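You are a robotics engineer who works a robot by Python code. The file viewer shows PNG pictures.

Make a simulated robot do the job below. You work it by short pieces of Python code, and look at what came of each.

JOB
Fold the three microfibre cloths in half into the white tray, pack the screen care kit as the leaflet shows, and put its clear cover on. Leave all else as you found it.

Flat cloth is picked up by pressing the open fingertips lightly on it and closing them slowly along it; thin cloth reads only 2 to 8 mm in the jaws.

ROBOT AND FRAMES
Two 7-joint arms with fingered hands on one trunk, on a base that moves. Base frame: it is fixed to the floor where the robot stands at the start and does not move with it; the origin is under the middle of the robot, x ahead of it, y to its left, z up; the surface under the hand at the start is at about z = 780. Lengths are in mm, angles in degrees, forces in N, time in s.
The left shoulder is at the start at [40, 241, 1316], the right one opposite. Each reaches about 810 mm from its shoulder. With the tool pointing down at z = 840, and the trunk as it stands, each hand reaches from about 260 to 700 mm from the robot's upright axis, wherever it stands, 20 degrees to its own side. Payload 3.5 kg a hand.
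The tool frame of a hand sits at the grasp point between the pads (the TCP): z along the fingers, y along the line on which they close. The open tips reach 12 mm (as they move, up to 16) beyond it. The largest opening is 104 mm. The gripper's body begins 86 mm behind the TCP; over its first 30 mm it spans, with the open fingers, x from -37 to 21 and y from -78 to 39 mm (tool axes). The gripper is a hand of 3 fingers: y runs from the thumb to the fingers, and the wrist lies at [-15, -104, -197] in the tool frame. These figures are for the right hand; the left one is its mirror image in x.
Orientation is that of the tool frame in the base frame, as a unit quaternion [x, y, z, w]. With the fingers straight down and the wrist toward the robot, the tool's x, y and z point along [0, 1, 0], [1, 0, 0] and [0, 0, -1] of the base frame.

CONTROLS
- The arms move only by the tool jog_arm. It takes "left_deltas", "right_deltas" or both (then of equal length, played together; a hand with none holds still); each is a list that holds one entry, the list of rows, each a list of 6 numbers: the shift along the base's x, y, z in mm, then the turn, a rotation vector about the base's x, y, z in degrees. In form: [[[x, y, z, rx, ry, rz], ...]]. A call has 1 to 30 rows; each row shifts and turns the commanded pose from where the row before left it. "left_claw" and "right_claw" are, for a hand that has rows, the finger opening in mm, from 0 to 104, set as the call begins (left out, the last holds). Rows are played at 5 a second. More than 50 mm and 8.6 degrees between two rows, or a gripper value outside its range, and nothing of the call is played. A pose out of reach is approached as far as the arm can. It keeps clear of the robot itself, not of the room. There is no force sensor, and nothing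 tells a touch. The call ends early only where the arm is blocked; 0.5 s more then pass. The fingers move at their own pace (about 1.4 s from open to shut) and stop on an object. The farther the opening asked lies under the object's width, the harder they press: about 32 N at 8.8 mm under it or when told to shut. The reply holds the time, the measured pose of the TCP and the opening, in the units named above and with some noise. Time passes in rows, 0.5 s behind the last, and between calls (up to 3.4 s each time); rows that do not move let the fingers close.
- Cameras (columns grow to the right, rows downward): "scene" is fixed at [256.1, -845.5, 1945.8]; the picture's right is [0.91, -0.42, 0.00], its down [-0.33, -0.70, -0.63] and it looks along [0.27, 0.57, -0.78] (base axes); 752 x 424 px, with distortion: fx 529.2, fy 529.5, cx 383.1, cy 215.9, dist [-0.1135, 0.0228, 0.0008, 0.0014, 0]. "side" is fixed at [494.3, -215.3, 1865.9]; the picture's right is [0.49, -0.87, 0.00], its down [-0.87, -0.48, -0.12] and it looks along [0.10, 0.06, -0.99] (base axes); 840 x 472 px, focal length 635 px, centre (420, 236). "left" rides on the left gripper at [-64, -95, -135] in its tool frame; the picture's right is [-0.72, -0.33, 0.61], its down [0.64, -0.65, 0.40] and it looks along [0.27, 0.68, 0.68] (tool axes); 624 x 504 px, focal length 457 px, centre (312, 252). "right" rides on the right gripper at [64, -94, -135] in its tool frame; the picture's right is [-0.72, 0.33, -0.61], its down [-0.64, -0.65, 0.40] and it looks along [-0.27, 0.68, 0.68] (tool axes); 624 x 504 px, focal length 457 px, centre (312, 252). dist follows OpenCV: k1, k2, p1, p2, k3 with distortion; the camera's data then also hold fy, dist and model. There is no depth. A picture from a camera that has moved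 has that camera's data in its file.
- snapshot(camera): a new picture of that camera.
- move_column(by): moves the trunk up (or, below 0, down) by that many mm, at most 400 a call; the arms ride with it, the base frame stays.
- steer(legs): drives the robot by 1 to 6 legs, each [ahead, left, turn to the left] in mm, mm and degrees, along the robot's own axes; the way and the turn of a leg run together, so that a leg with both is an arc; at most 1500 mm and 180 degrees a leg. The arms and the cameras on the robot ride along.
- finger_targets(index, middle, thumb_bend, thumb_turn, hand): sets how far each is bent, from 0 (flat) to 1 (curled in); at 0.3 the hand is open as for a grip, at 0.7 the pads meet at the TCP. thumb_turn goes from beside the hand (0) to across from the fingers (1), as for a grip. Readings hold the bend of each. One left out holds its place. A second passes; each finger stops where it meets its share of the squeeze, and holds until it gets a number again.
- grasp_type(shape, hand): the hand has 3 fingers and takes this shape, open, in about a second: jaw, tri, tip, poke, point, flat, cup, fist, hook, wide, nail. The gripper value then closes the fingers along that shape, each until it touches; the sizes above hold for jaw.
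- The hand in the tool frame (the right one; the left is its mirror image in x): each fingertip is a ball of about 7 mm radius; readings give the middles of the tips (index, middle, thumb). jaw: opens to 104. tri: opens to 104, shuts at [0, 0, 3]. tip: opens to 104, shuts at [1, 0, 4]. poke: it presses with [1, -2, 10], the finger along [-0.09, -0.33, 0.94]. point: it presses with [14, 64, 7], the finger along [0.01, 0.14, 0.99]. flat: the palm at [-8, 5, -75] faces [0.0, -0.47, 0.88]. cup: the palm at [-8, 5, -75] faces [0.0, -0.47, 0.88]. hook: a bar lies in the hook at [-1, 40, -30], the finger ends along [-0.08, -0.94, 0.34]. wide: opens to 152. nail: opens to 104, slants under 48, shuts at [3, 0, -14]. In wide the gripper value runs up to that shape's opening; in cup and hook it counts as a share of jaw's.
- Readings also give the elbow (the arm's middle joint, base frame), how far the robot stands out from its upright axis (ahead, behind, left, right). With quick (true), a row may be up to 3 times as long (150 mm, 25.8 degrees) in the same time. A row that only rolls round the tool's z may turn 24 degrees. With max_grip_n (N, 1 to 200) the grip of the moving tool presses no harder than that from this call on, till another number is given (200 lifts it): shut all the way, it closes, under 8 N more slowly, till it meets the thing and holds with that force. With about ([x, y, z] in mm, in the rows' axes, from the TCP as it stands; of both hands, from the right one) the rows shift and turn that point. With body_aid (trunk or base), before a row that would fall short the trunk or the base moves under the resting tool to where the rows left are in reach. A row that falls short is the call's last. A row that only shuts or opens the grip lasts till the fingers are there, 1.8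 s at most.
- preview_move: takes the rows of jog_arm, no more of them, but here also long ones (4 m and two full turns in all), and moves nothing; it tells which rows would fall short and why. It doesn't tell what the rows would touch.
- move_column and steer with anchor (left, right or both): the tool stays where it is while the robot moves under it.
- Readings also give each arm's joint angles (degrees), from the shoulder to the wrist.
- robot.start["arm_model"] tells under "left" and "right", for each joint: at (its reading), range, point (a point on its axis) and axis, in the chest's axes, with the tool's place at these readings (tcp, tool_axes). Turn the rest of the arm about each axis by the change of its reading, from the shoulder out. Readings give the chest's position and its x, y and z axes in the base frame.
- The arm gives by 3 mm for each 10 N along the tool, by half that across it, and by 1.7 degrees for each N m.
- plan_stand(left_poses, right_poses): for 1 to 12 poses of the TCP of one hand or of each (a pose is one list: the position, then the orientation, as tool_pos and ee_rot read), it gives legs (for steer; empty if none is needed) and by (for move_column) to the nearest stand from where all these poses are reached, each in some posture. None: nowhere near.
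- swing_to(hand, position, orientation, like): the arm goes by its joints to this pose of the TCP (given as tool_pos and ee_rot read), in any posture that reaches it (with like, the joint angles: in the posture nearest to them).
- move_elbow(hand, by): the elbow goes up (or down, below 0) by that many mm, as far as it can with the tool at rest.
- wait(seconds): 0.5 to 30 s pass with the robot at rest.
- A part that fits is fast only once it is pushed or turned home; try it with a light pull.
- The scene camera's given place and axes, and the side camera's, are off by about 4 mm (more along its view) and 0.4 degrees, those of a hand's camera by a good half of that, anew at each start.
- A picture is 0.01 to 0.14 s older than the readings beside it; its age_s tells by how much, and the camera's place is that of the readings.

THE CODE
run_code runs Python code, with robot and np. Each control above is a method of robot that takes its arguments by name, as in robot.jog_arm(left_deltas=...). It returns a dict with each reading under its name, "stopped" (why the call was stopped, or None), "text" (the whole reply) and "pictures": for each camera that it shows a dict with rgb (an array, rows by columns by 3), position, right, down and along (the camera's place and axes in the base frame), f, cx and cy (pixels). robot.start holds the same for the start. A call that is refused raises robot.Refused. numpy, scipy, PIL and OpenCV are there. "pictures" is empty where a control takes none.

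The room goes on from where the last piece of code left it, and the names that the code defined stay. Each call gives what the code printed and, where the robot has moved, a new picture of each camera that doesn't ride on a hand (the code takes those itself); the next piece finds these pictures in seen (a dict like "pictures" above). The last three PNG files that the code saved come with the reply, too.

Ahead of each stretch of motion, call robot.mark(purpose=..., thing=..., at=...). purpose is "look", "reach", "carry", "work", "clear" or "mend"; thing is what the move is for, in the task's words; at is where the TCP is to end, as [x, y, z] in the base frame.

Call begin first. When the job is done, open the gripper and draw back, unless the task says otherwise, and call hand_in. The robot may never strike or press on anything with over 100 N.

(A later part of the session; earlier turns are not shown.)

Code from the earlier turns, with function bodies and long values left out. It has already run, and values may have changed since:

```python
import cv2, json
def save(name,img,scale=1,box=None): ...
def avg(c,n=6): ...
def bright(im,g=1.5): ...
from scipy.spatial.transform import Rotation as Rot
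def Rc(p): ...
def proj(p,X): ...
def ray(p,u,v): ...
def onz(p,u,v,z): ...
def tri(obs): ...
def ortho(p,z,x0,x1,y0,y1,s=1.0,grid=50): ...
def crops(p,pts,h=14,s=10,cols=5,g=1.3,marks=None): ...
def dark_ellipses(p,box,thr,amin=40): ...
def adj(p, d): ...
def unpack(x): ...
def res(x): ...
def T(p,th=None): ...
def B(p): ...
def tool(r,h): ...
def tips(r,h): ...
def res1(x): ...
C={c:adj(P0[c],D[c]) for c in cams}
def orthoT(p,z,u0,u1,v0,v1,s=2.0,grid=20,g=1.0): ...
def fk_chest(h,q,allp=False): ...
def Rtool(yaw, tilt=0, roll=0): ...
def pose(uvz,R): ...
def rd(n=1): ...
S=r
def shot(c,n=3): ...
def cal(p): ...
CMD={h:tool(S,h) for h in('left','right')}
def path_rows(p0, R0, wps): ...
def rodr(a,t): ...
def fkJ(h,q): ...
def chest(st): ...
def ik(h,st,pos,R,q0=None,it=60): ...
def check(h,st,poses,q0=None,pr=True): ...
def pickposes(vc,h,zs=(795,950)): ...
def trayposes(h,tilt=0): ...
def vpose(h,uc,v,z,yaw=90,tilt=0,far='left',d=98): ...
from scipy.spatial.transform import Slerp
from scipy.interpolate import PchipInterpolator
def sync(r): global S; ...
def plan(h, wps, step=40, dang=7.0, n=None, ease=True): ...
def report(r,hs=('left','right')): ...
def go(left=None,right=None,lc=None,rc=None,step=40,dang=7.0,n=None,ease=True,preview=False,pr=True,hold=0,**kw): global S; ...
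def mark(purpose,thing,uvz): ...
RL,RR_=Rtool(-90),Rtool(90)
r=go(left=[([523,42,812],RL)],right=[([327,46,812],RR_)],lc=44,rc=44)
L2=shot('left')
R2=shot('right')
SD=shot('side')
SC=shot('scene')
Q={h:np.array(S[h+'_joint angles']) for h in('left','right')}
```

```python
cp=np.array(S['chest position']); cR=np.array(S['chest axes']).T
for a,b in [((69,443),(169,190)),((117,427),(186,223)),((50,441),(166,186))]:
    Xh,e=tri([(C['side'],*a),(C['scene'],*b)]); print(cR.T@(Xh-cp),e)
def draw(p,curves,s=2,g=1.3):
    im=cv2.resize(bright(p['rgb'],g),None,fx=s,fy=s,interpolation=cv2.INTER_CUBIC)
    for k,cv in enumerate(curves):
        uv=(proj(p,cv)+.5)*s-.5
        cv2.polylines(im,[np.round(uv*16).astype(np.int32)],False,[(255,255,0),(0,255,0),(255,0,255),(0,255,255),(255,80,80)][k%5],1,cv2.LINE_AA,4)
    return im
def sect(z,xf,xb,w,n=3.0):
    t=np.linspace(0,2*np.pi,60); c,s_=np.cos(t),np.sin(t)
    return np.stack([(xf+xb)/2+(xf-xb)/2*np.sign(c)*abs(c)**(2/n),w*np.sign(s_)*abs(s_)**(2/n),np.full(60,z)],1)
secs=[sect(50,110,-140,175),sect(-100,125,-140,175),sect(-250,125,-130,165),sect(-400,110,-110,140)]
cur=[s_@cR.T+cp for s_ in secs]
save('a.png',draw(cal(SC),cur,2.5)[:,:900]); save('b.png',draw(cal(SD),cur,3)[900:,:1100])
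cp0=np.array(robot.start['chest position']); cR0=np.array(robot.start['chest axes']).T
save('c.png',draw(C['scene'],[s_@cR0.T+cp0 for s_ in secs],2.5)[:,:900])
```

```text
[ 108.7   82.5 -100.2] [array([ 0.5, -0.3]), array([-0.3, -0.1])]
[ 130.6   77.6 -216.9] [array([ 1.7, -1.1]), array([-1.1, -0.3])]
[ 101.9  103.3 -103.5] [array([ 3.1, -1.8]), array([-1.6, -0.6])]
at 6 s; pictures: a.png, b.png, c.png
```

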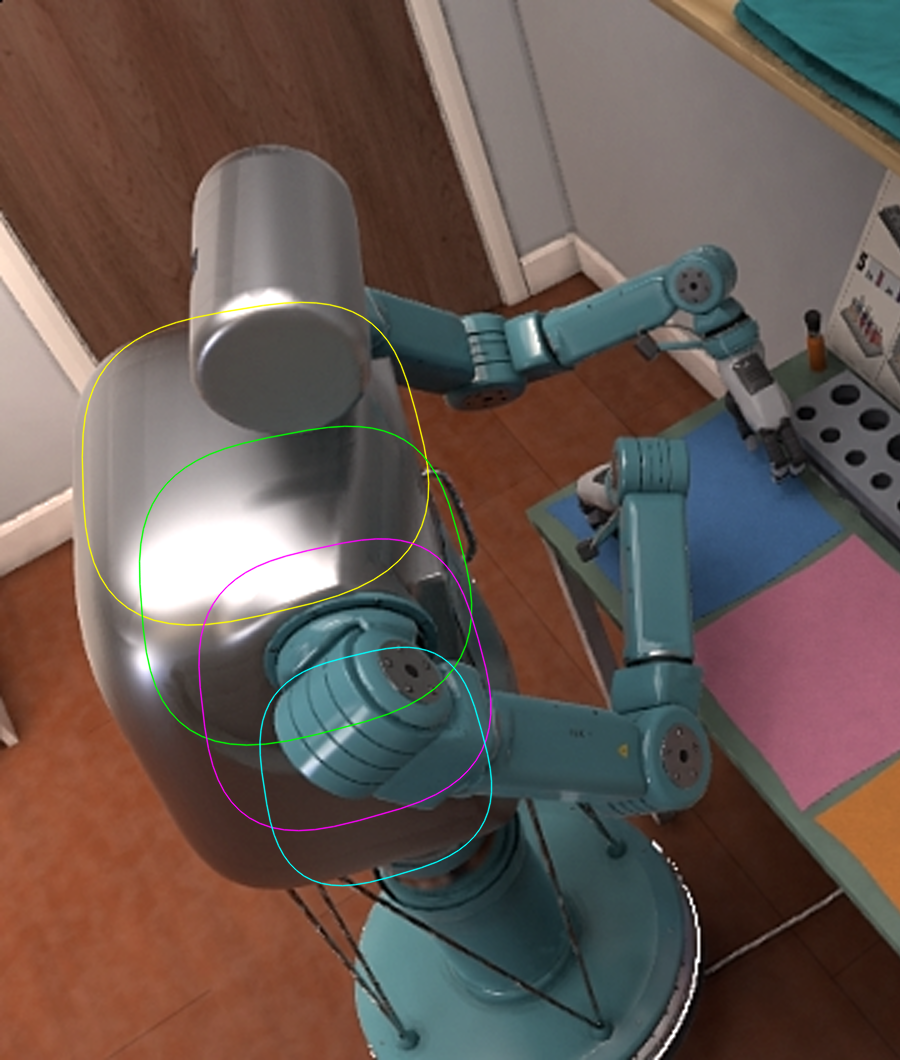

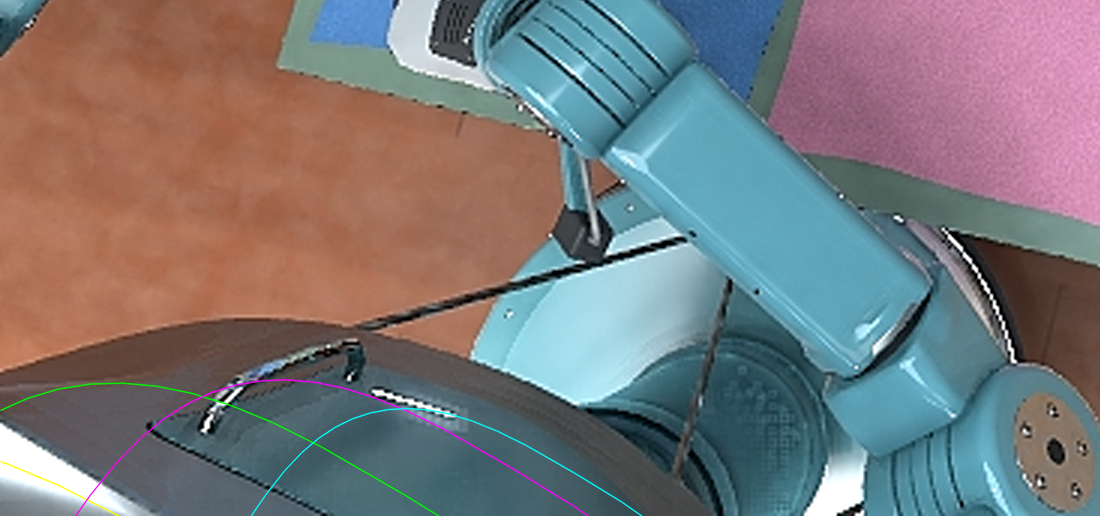

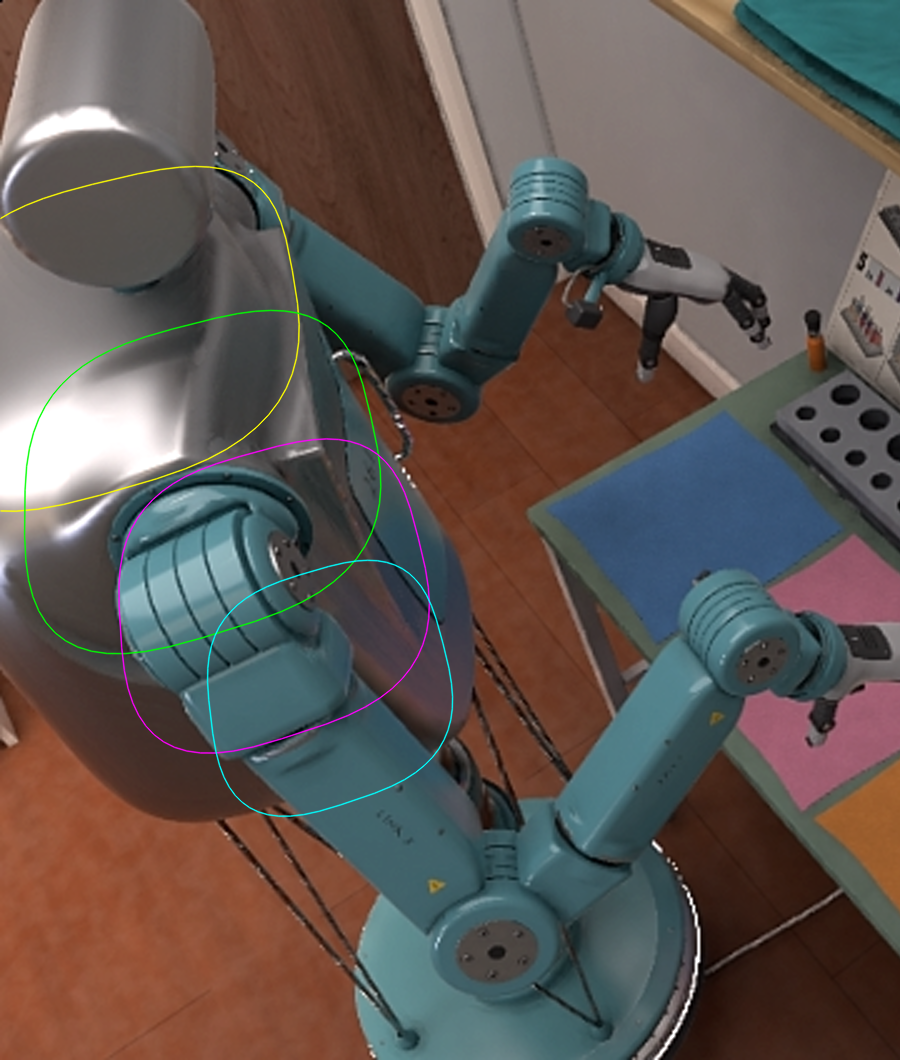

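```python
def reachd(h,st,uvz,R):
    cp,cR=chest(st); sh=cp+cR@np.array([20,240.5 if h=='left' else -240.5,0])
    w=B(uvz)+R.apply([15 if h=='left' else -15,-115,-191]); return np.linalg.norm(w-sh)
for st in [(50,-180,-45,-150),(50,-180,-50,-150),(50,-180,-55,-150),(50,-180,-50,-200),(55,-190,-50,-200),(55,-190,-50,-230)]:
    print(st,[[int(reachd(h,st,*vpose(h,447,v,z,90,tl))) for v,z,tl in[(-762,900,20),(-762,900,30),(-660,800,15)]] for h in('left','right')])
st=(50,-185,-50,-200)
for h in('left','right'): check(h,st,[vpose(h,447,v,z,90,tl) for v,z,tl in[(-500,945,10),(-700,945,25),(-762,900,28),(-660,800,15)]]+[vpose(h,427,v,z,90,0) for v,z in[(-479,790),(-479,940),(-218,790),(-218,940)]],Q[h])
```

```text
(50, -180, -45, -150) [[610, 599, 561], [589, 563, 555]]
(50, -180, -50, -150) [[588, 578, 541], [610, 585, 576]]
(50, -180, -55, -150) [[567, 557, 522], [632, 607, 597]]
(50, -180, -50, -200) [[568, 555, 512], [597, 572, 554]]
(55, -190, -50, -200) [[557, 544, 502], [587, 562, 544]]
(55, -190, -50, -230) [[547, 532, 486], [581, 556, 532]]
l [ 545 -500  945] q [ 59  41 -31 111  62 -77   5] err 0 margin 33 j4 elbow [ 558 -125  974]
l [ 545 -700  945] q [ 74  18 -46  72  56 -49  -5] err 0 margin 41 j2 elbow [ 520 -258  997]
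l [ 545 -762  900] q [ 79   8 -56  46  71 -32 -20] err 0 margin 31 j2 elbow [ 488 -307 1017]
l [ 545 -660  800] q [ 70  23 -64  68  62 -38  -3] err 0 margin 46 j2 elbow [ 527 -231  978]
l [ 525 -479  790] q [ 64  50 -66 107  58 -55  14] err 0 margin 37 j4 elbow [570 -96 995]
l [ 525 -479  940] q [ 85  52 -65 112  74 -69  17] err 0 margin 32 j4 elbow [ 590 -108 1068]
l [ 525 -218  790] q [ 51 103 -78 134  72 -19  -4] err 0 margin 10 j4 elbow [ 507  112 1150]
l [ 525 -218  940] q [ 71 115 -62 141 109 -45 -17] err 0 margin 3 j4 elbow [ 454  149 1180]
r [ 349 -500  945] q [105  10 -87  83 118 -84 -67] err 0 margin 31 j6 elbow [  98 -653 1134]
r [ 349 -700  945] q [ 112   11 -102   56  116  -90  -96] err 0 margin 25 j6 elbow [  90 -654 1168]
r [ 349 -762  900] q [ 106    7 -102   39  110  -90 -109] err 0 margin 25 j6 elbow [ 110 -644 1133]
r [ 349 -660  800] q [  94   10  -97   53  111  -82 -100] err 0 margin 33 j6 elbow [  96 -652 1072]
r [ 329 -479  790] q [ 85  13 -92  82 112 -72 -78] err 0 margin 36 j2 elbow [  77 -654 1031]
r [ 329 -479  940] q [101  15 -85  88 123 -80 -68] err 0 margin 35 j6 elbow [  78 -667 1114]
r [ 329 -218  790] q [ 73 -14 -93  91  86 -65 -40] err 0 margin 9 j2 elbow [ 162 -535  979]
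r [ 329 -218  940] q [103 -16 -87  96 111 -60 -33] err 0 margin 7 j2 elbow [ 187 -554 1125]
at 6 s; pictures: none, as the robot has not moved
```

```python
r=go(left=[([523,42,790.5],RL)],right=[([327,46,790.5],RR_)],step=8)
print(r['left_fingertips'],r['right_fingertips'],r['left_bend'],r['right_bend'])
print(T(tips(r,'left')),T(tips(r,'right')))
L2=shot('left'); R2=shot('right')
save('a.png',np.hstack([L2['rgb'],R2['rgb']]),1.4)
```

```text
left at [523.3  40.1 792.9] off [ 0.3 -1.9  2.4] ang [ 0.1 -0.1  0.2] w 42.9 q [ 33  25 -17  94  61 -87 -51] elbow [306 287 923]
right at [327.3  46.6 791.8] off [0.3 0.6 1.3] ang [ 0.2 -0.3  0.1] w 43.9 q [ 40  -1 -63  98  49 -80 -33] elbow [ 171 -266  912]
t 7.8 chest z 1167.4 base [-0.3  0.8] -15.9
[[-5.8, 28.4, 4.3], [10.3, 29.3, 4.9], [0.7, -29.5, 2.6]] [[6.1, 28.8, 3.9], [-11.0, 29.2, 4.2], [-0.2, -29.9, 3.4]] [0.53, 0.53, 0.54, 1.0] [0.53, 0.53, 0.53, 1.0]
[[517.6  11.7 788.5]
 [533.7  10.9 788. ]
 [523.9  69.6 790.4]] [[321.2  75.4 788. ]
 [338.3  75.8 787.7]
 [327.6  16.7 788.3]]
at 8 s; pictures: scene, side, a.png
```

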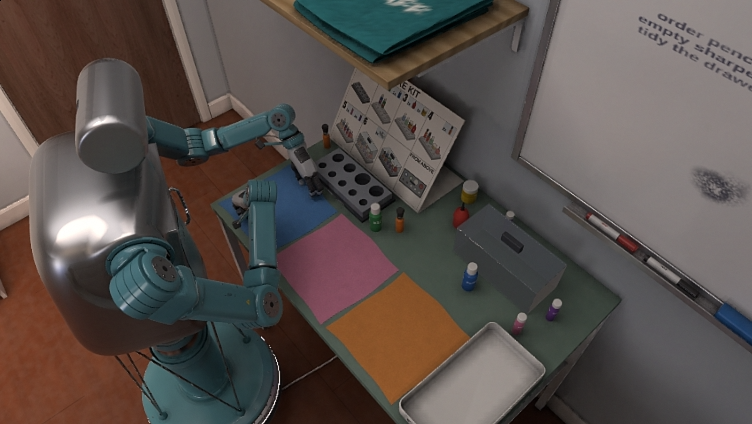

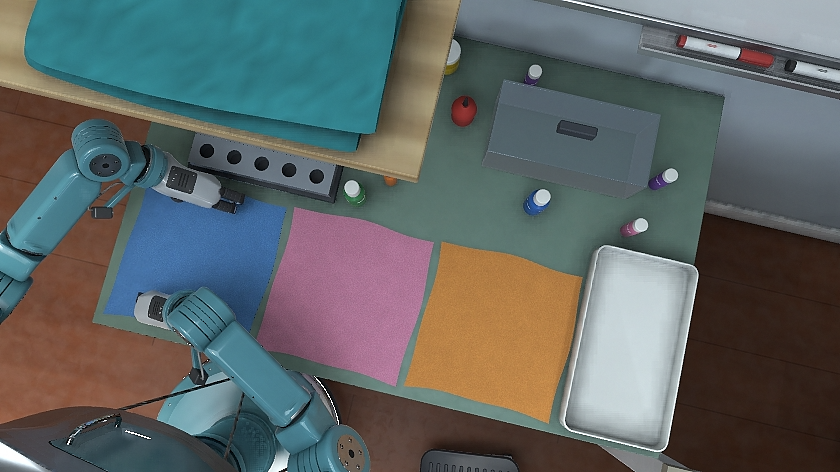

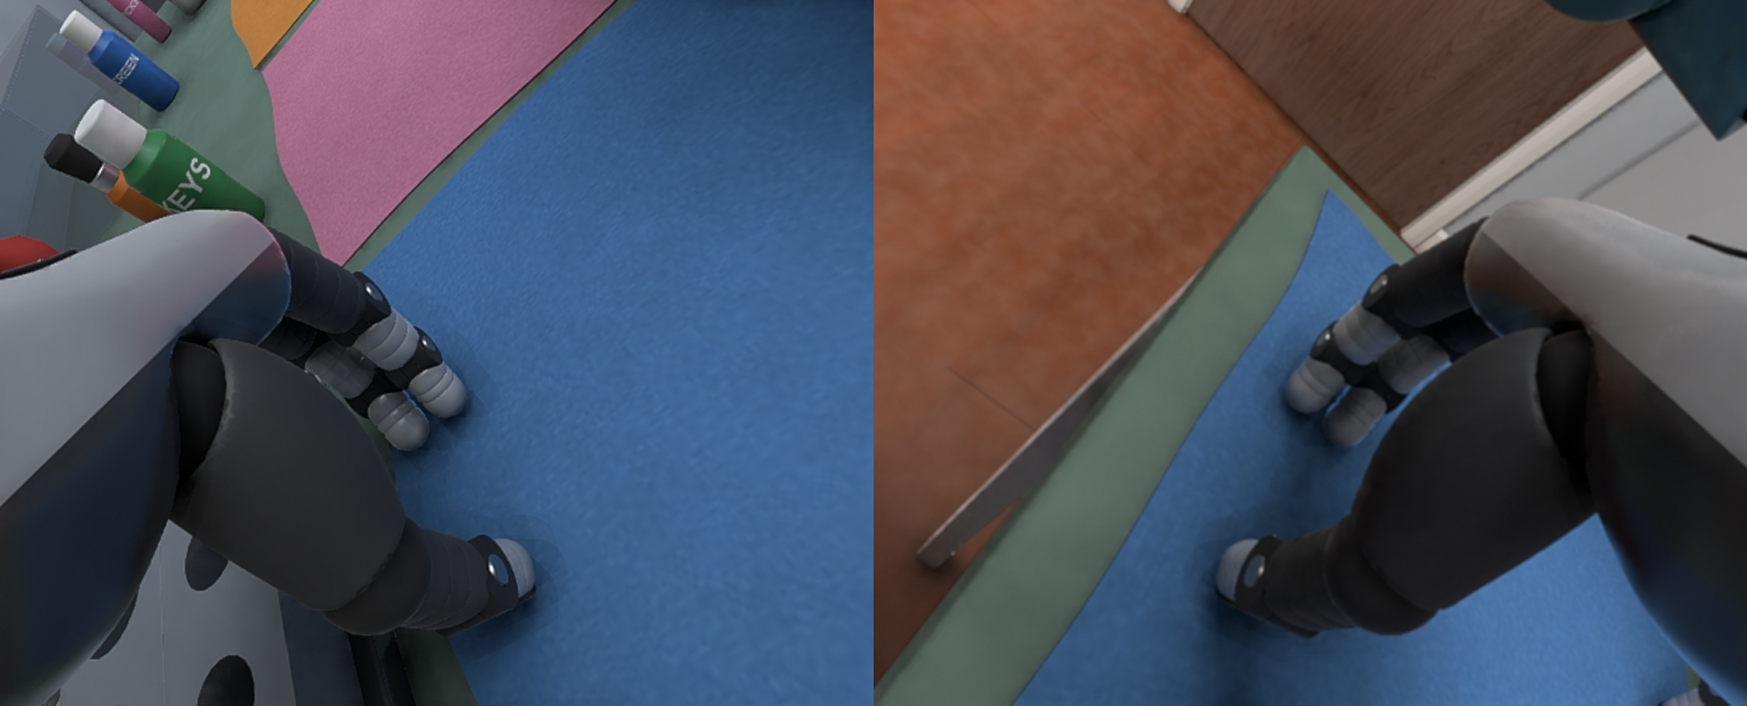

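```python
mark('work','blue microfibre cloth',[523,42,790])
r=go(left=[([523,42,789.7],Rtool(-90,2.2))],right=[([327,46,789.7],Rtool(90,0.5))],n=1,pr=False)
r=go(left=[([523,42,789.5],Rtool(-90,2.2))],right=[([327,46,789.5],Rtool(90,0.5))],n=1,hold=7,lc=0,rc=0,max_grip_n=7)
print(r['left_fingertips'],r['right_fingertips'],r['left_bend'],r['right_bend'])
print(T(tips(r,'left')),T(tips(r,'right')))
L2=shot('left'); R2=shot('right')
save('a.png',np.hstack([L2['rgb'],R2['rgb']]),1.4)
```

```text
left at [522.2  41.4 791.6] off [-0.8 -0.6  2.1] ang [ 0.2 -0.2  0.3] w 3.3 q [ 32  25 -16  94  62 -85 -53] elbow [304 289 923]
right at [327.4  46.9 791.8] off [0.4 0.9 2.3] ang [-0.3 -0.3  0.2] w 10.7 q [ 40  -1 -63  98  50 -80 -34] elbow [ 176 -269  912]
t 11.4 chest z 1167.3 base [-0.3  0.8] -15.9
[[-6.0, -4.1, 1.4], [10.6, -3.3, 1.8], [-0.1, -15.2, 2.2]] [[5.4, 0.5, 3.0], [-10.8, 10.0, 3.9], [0.3, -23.7, 3.2]] [0.73, 0.73, 0.62, 1.0] [0.71, 0.68, 0.58, 1.0]
[[516.2  45.4 790. ]
 [532.8  44.7 789.7]
 [522.1  56.5 788.9]] [[322.   47.4 788.8]
 [338.2  56.9 788. ]
 [327.2  23.2 788.5]]
at 12 s; pictures: scene, side, a.png
```

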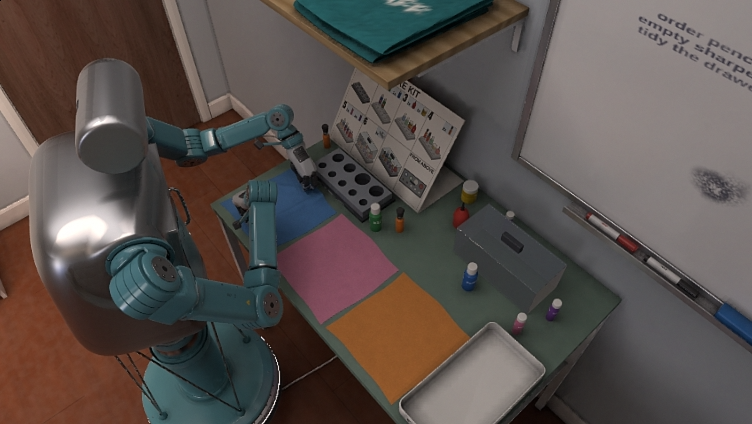

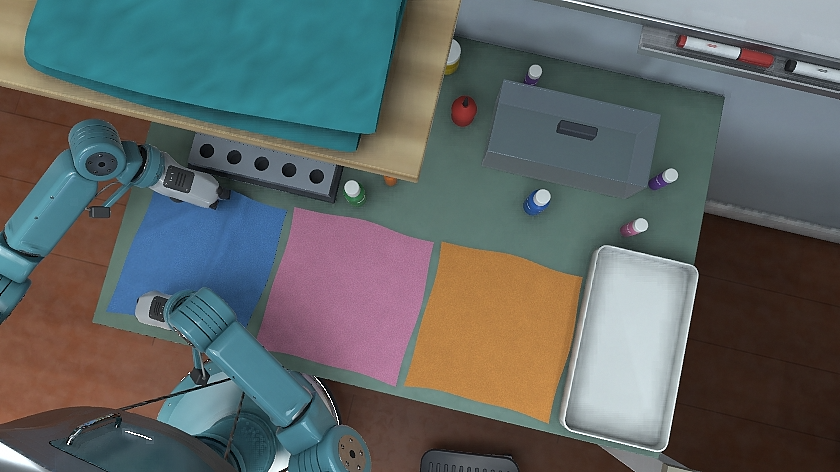

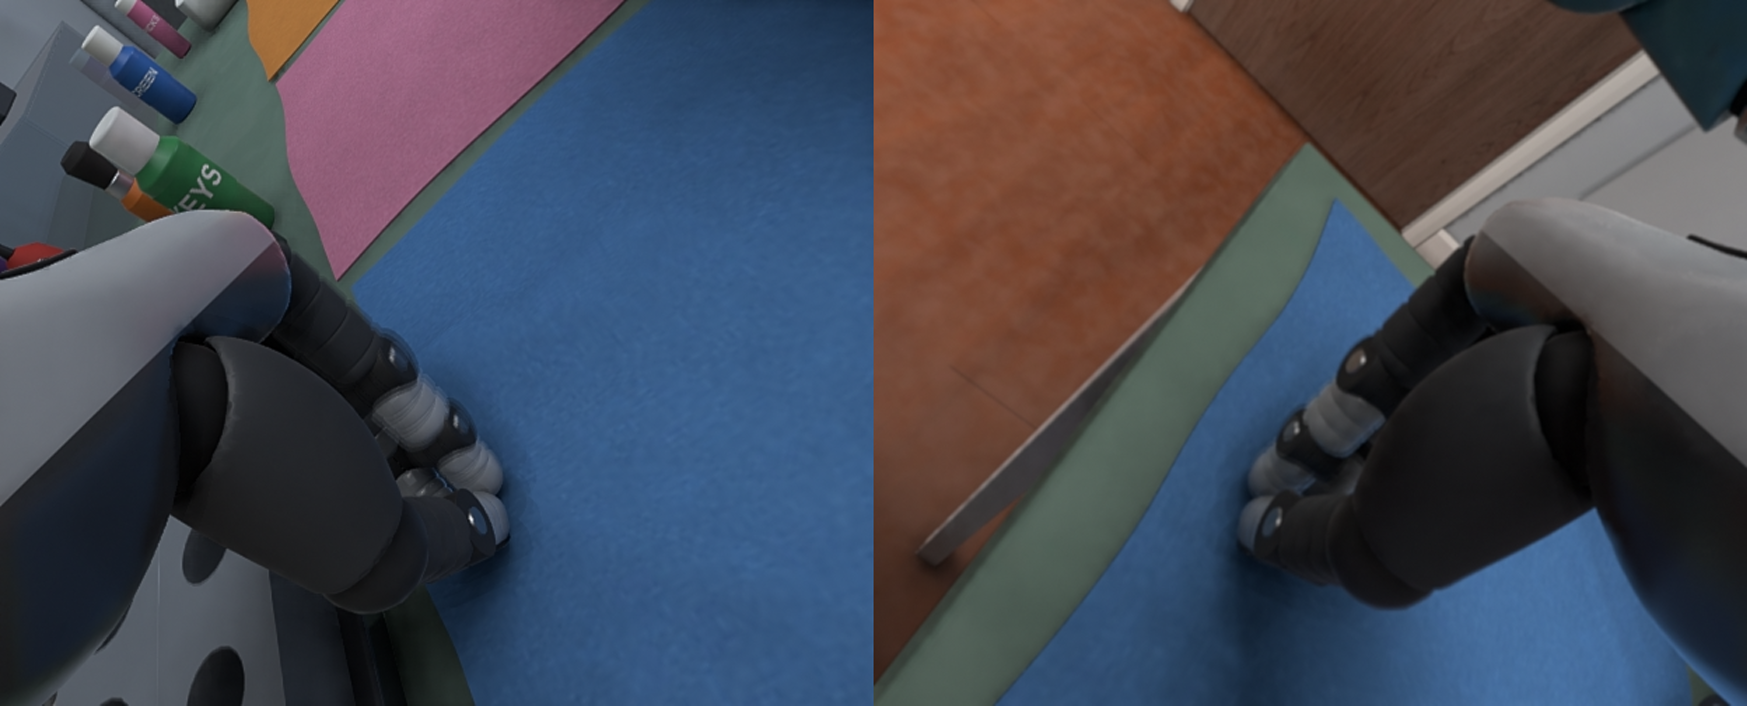

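```python
L3=shot('left'); R3=shot('right'); SD=shot('side')
save('a.png',np.hstack([bright(L3['rgb'],1.6)[250:504,230:480],bright(R3['rgb'],1.6)[250:504,150:400]]),3.4)
save('b.png',np.hstack([orthoT(C['side'],781,260,600,-120,200,2.5,grid=50),orthoT(cal(SD),781,260,600,-120,200,2.5,grid=50)]))
pv=robot.preview_move(left_deltas=[[[0,0,0,0,0,0]]],right_deltas=[[[0,0,0,0,0,0]]]); print(pv['text'])
```

```text
every row is in reach
left fingertips at the last pose, as now bent (base frame): [[486.0, 186.0, 788.0], [501.0, 190.0, 788.0], [487.0, 198.0, 788.0]]
right fingertips at the last pose, as now bent (base frame): [[297.0, 129.0, 788.0], [312.0, 139.0, 786.0], [307.0, 117.0, 787.0]]
at 12 s; pictures: scene, side, a.png, b.png
```

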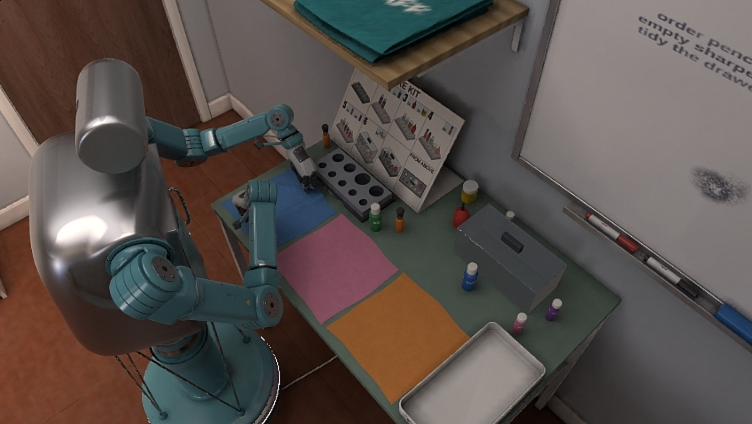

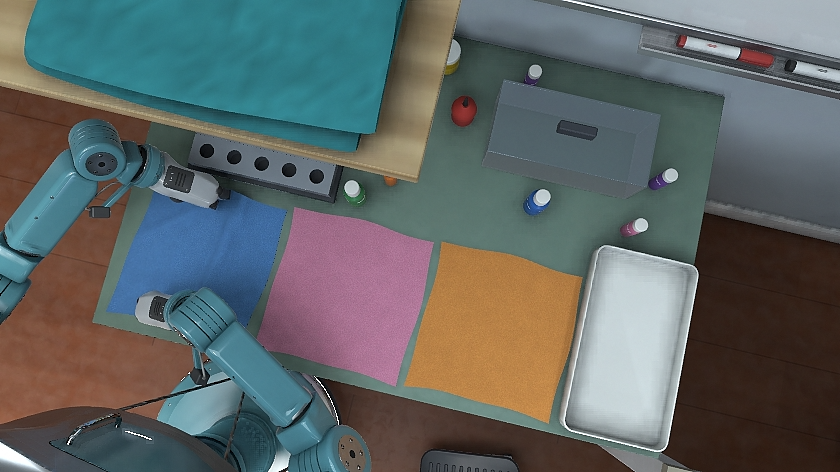

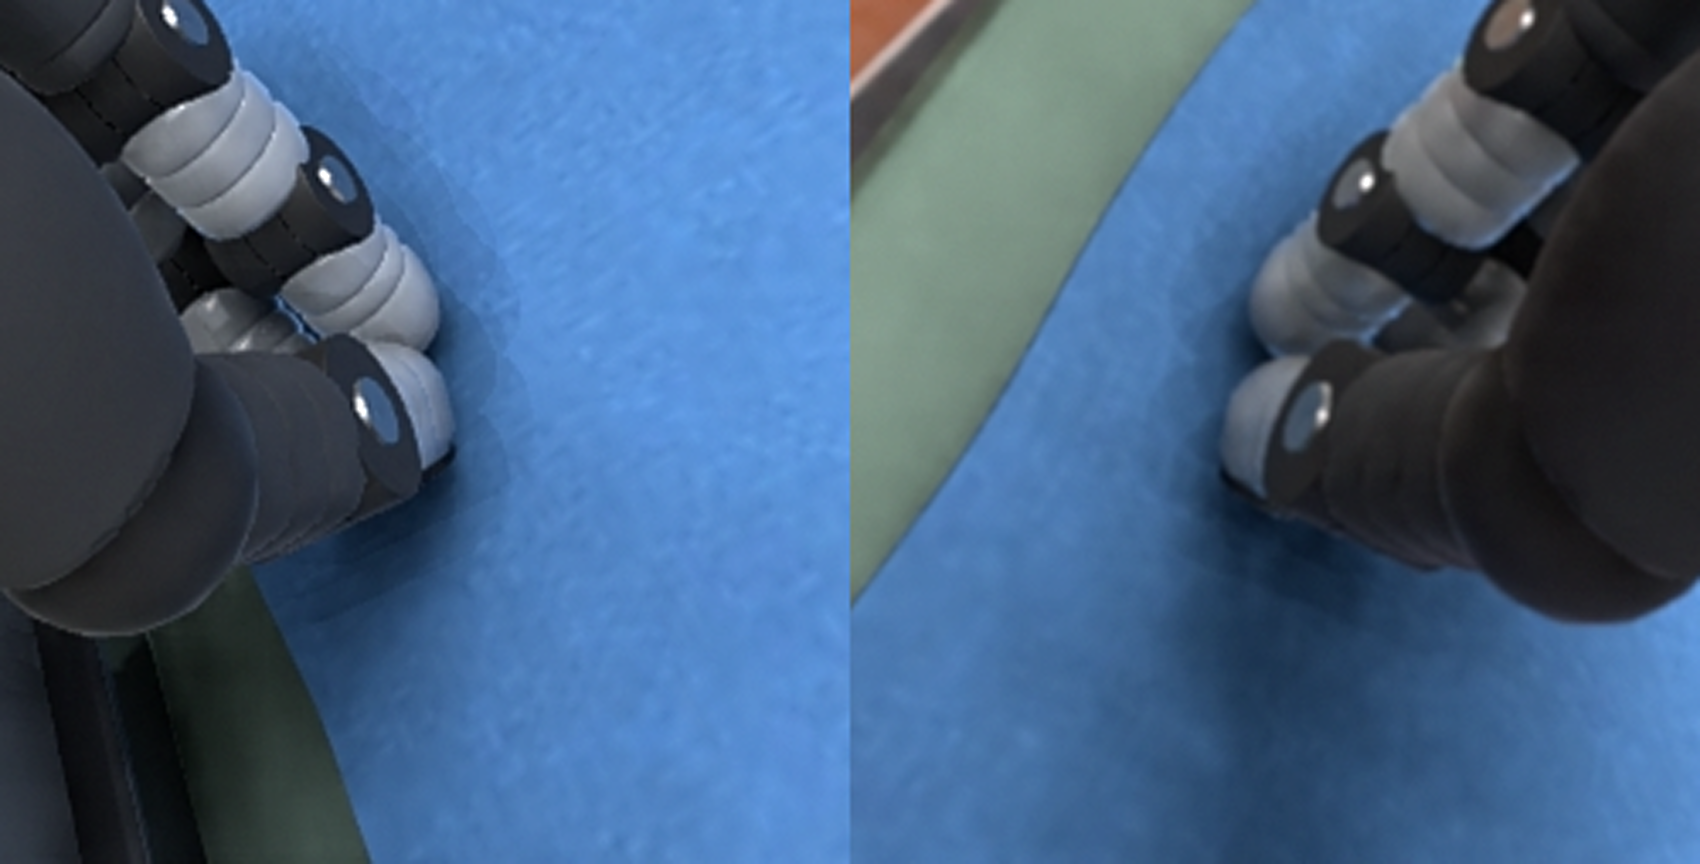

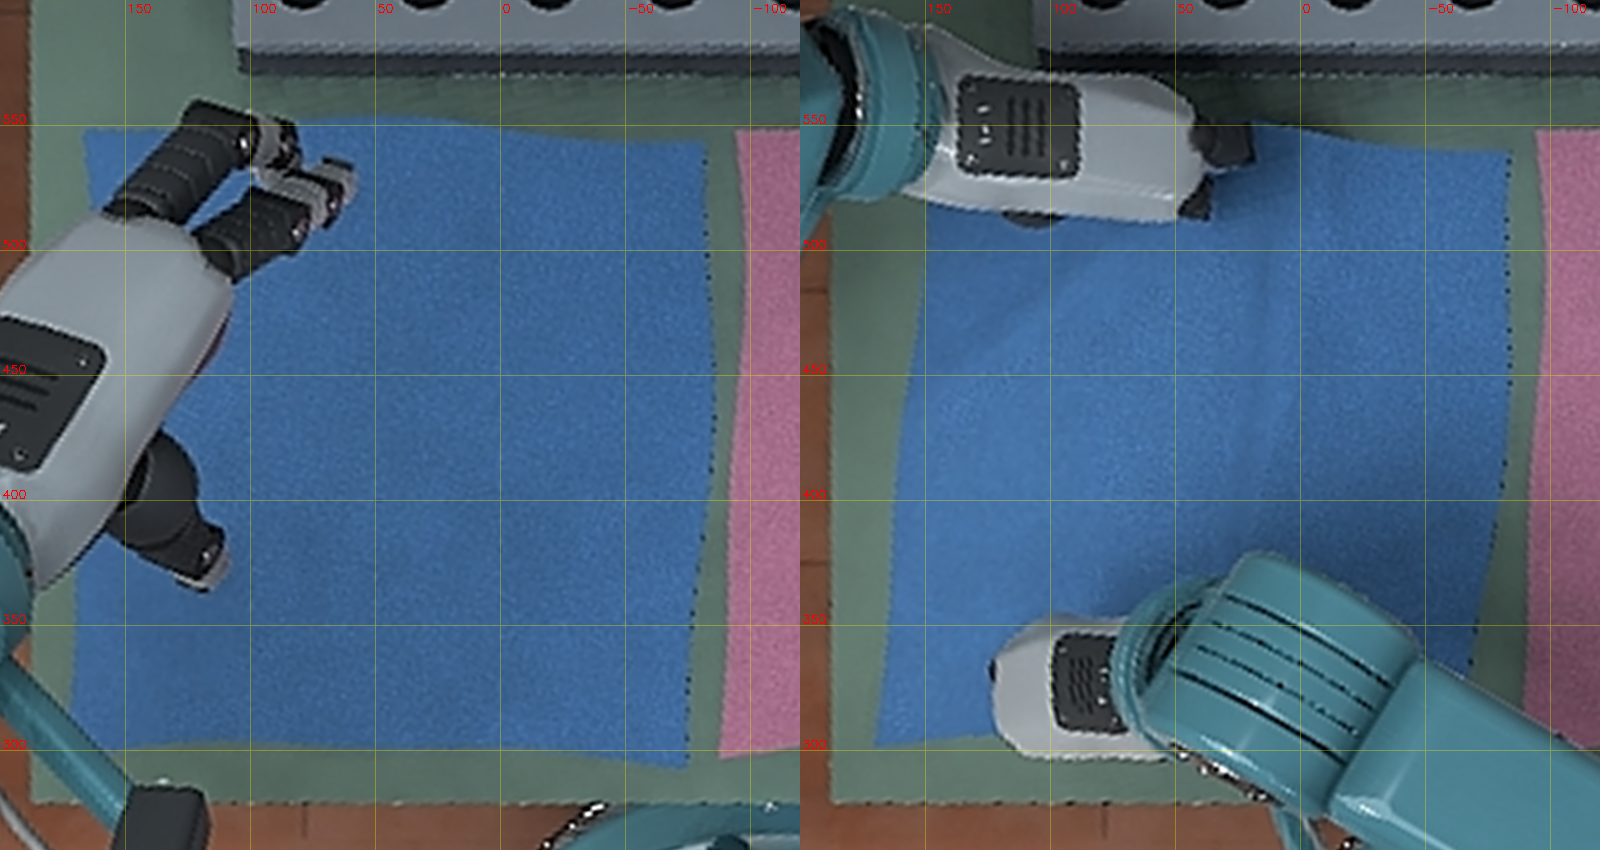

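```python
mark('carry','blue microfibre cloth',[523,42,812])
r=go(left=[([523,42,812],Rtool(-90,2.2))],right=[([327,46,812],Rtool(90,0.5))],n=3)
print(r['left_fingertips'],r['right_fingertips'],r['left_bend'],r['right_bend'])
L3=shot('left'); R3=shot('right')
save('a.png',np.hstack([L3['rgb'],R3['rgb']]),1.4)
```

```text
left at [521.3  40.3 812.8] off [-1.7 -1.7  0.8] ang [-0.  -0.1  0.2] w 4.8 q [ 33  26 -16  96  63 -88 -50] elbow [307 289 924]
right at [327.5  46.  813.6] off [0.5 0.  1.6] ang [-0.3 -0.1  0.2] w 0.2 q [ 41  -1 -62 100  50 -83 -31] elbow [ 182 -269  917]
t 13.5 chest z 1167.3 base [-0.3  0.8] -15.9
[[-6.4, -1.9, 2.4], [11.5, 0.4, 2.6], [-0.6, -12.7, 1.1]] [[6.3, -0.2, 3.0], [-11.1, -0.3, 2.1], [-0.1, -10.1, 1.6]] [0.72, 0.72, 0.63, 1.0] [0.72, 0.72, 0.67, 1.0]
at 14 s; pictures: scene, side, a.png
```

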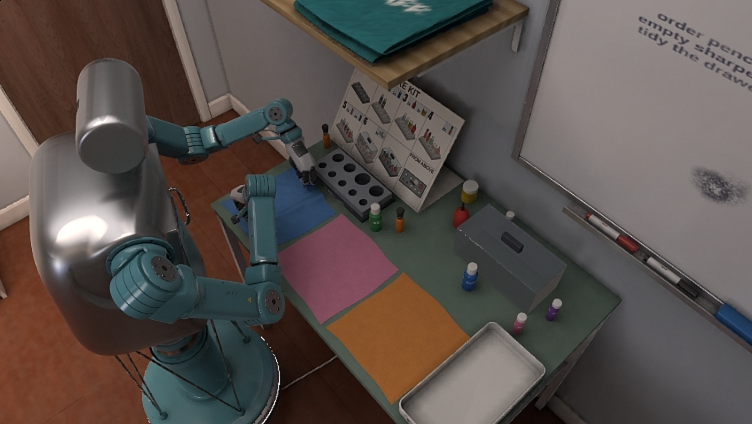

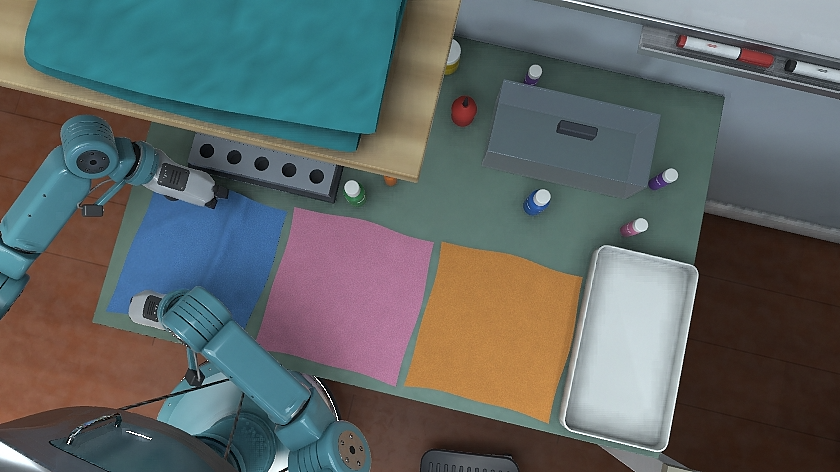

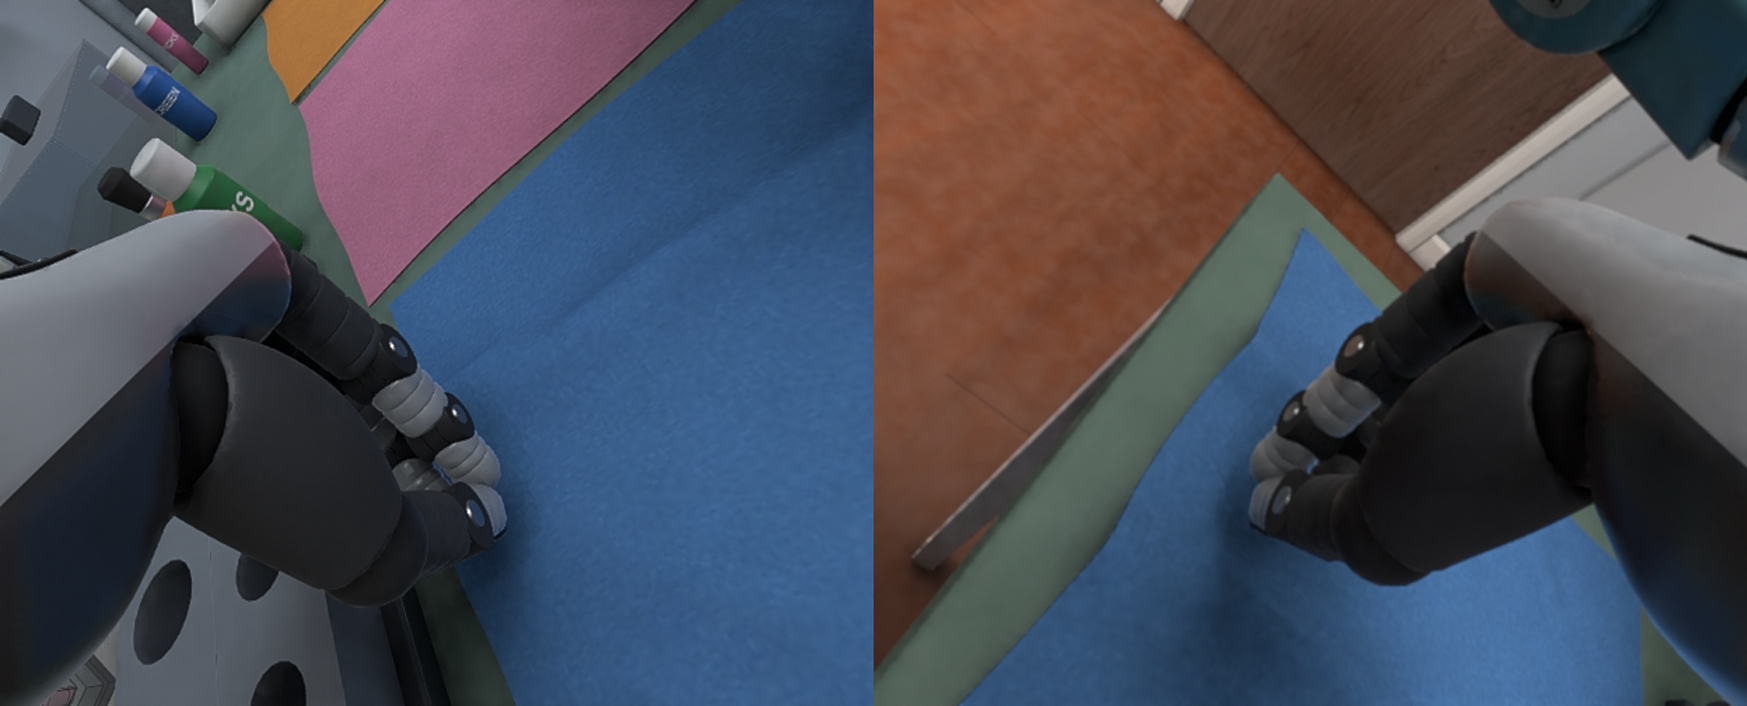

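```python
SD2=shot('side'); SC2=shot('scene')
save('b.png',np.hstack([orthoT(cal(SD),781,260,600,-120,200,2.5,grid=50,g=1.4),orthoT(cal(SD2),781,260,600,-120,200,2.5,grid=50,g=1.4)]))
save('a.png',np.hstack([bright(SC['rgb'],2)[150:260,205:345],bright(SC2['rgb'],2)[150:260,205:345]]),6)
save('c.png',np.hstack([orthoT(cal(L3),781,260,600,-120,200,2.5,grid=50,g=1.4),orthoT(cal(R3),781,260,600,-120,200,2.5,grid=50,g=1.4)]))
```

```text
at 14 s; pictures: b.png, a.png, c.png
```

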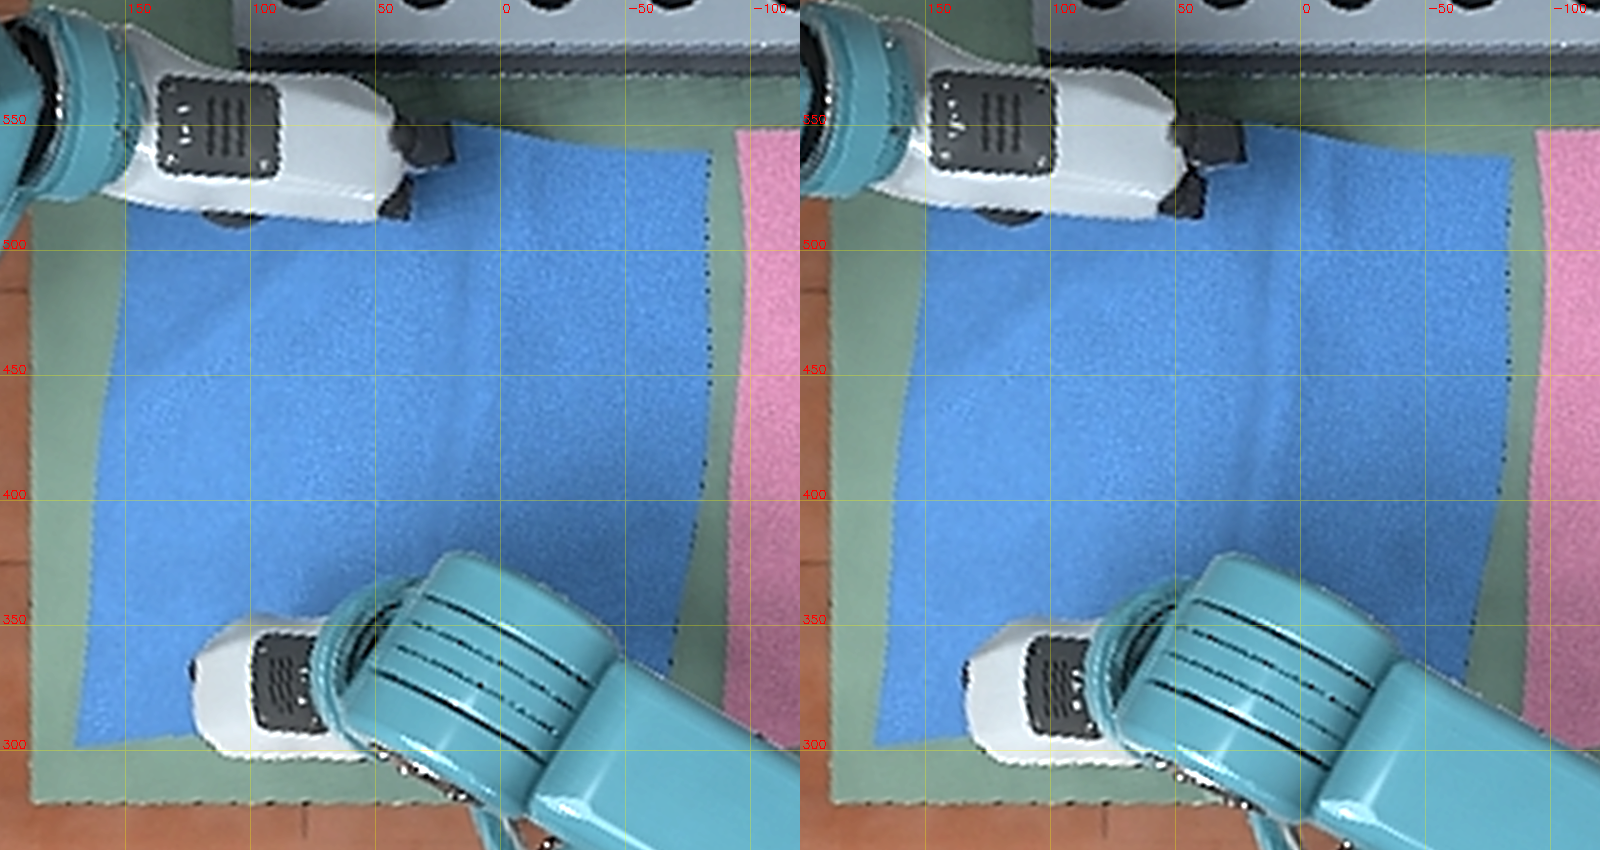

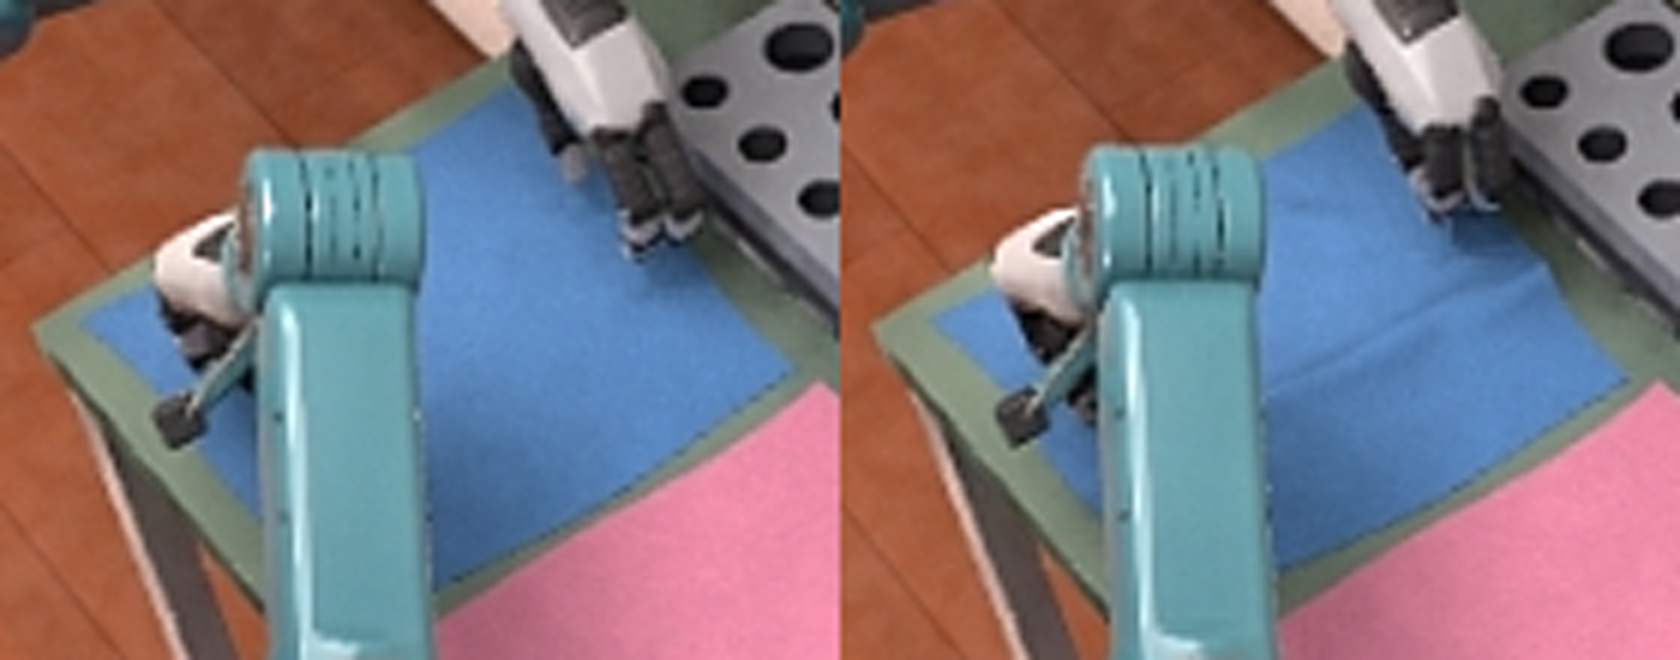

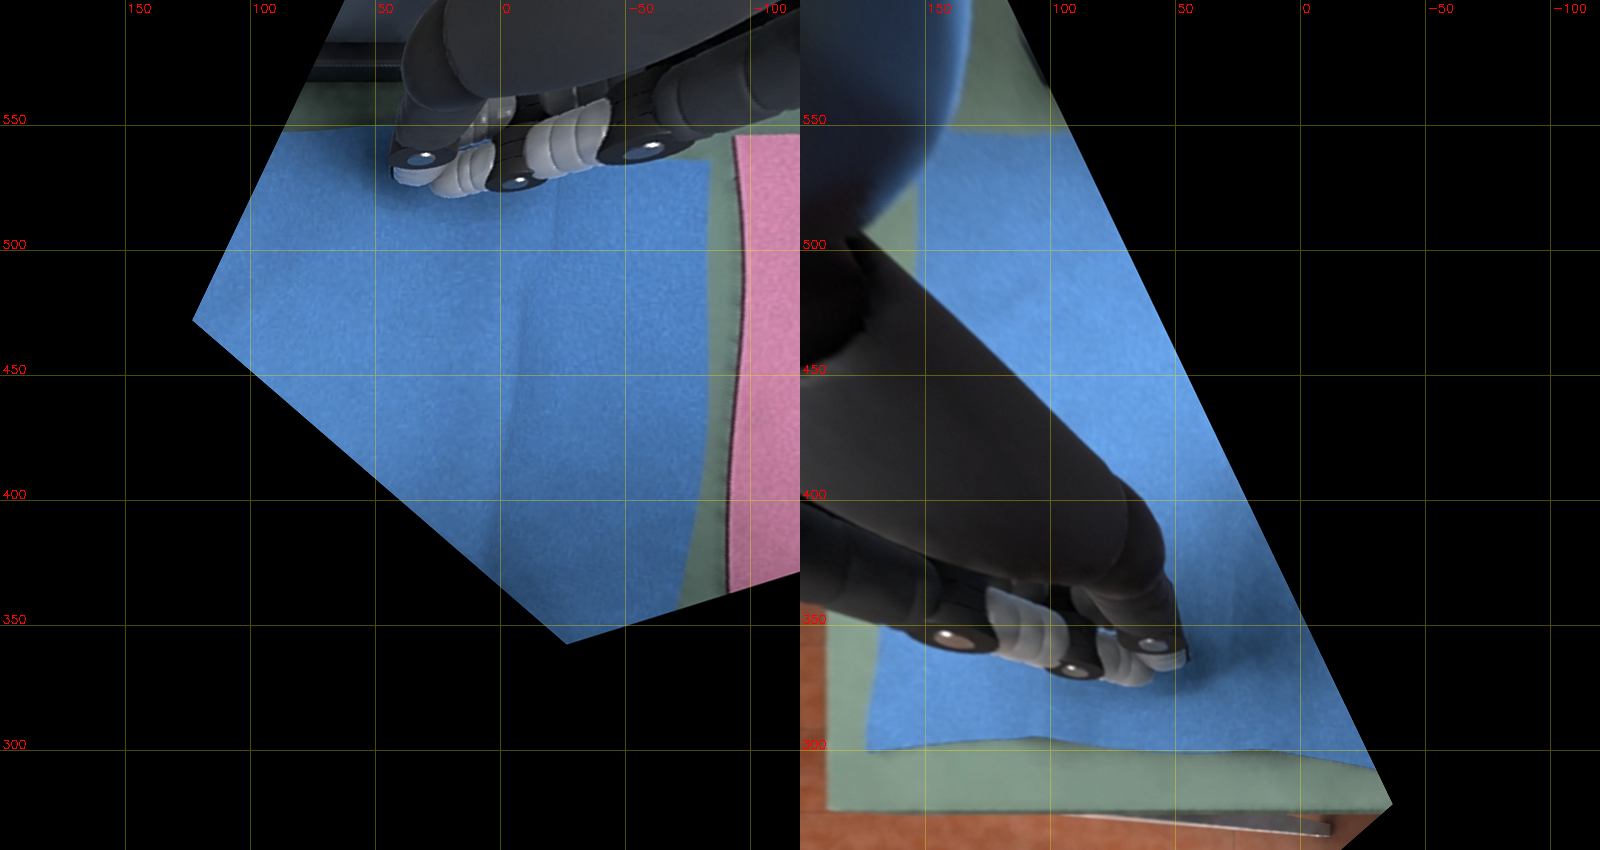

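```python
mark('mend','blue microfibre cloth',[523,33,789])
GL,GR=Rtool(-90,1.3),Rtool(90,0.9)
r=go(left=[([524,34,800],GL)],right=[([327,52,800],GR)],n=5,lc=80,rc=80,max_grip_n=30,pr=False)
print(r['left_fingertips'],r['right_fingertips'])
print(T(tips(r,'left')),T(tips(r,'right')))
report(r)
```

```text
[[-6.9, 46.7, 4.6], [10.7, 46.6, 4.5], [0.2, -47.9, 3.9]] [[5.5, 47.1, 4.1], [-11.1, 47.8, 4.2], [-0.1, -47.7, 2.7]]
[[516.8 -14.4 797.4]
 [534.4 -14.2 797.5]
 [523.4  80.3 795.6]] [[321.6  99.8 796.6]
 [338.2 100.6 796.6]
 [327.7   5.1 796.8]]
left at [523.4  32.5 800.8] off [-0.6 -1.5  0.8] ang [-0.2 -0.   0.3] w 81.4 q [ 34  24 -17  94  62 -86 -51] elbow [308 284 920]
right at [327.3  52.7 800.1] off [0.3 0.7 0.1] ang [-0.1 -0.2  0.3] w 81.1 q [ 40  -2 -63  98  50 -80 -33] elbow [ 176 -267  913]
t 14.9 chest z 1167.3 base [-0.3  0.8] -15.9
at 15 s; pictures: scene, side
```

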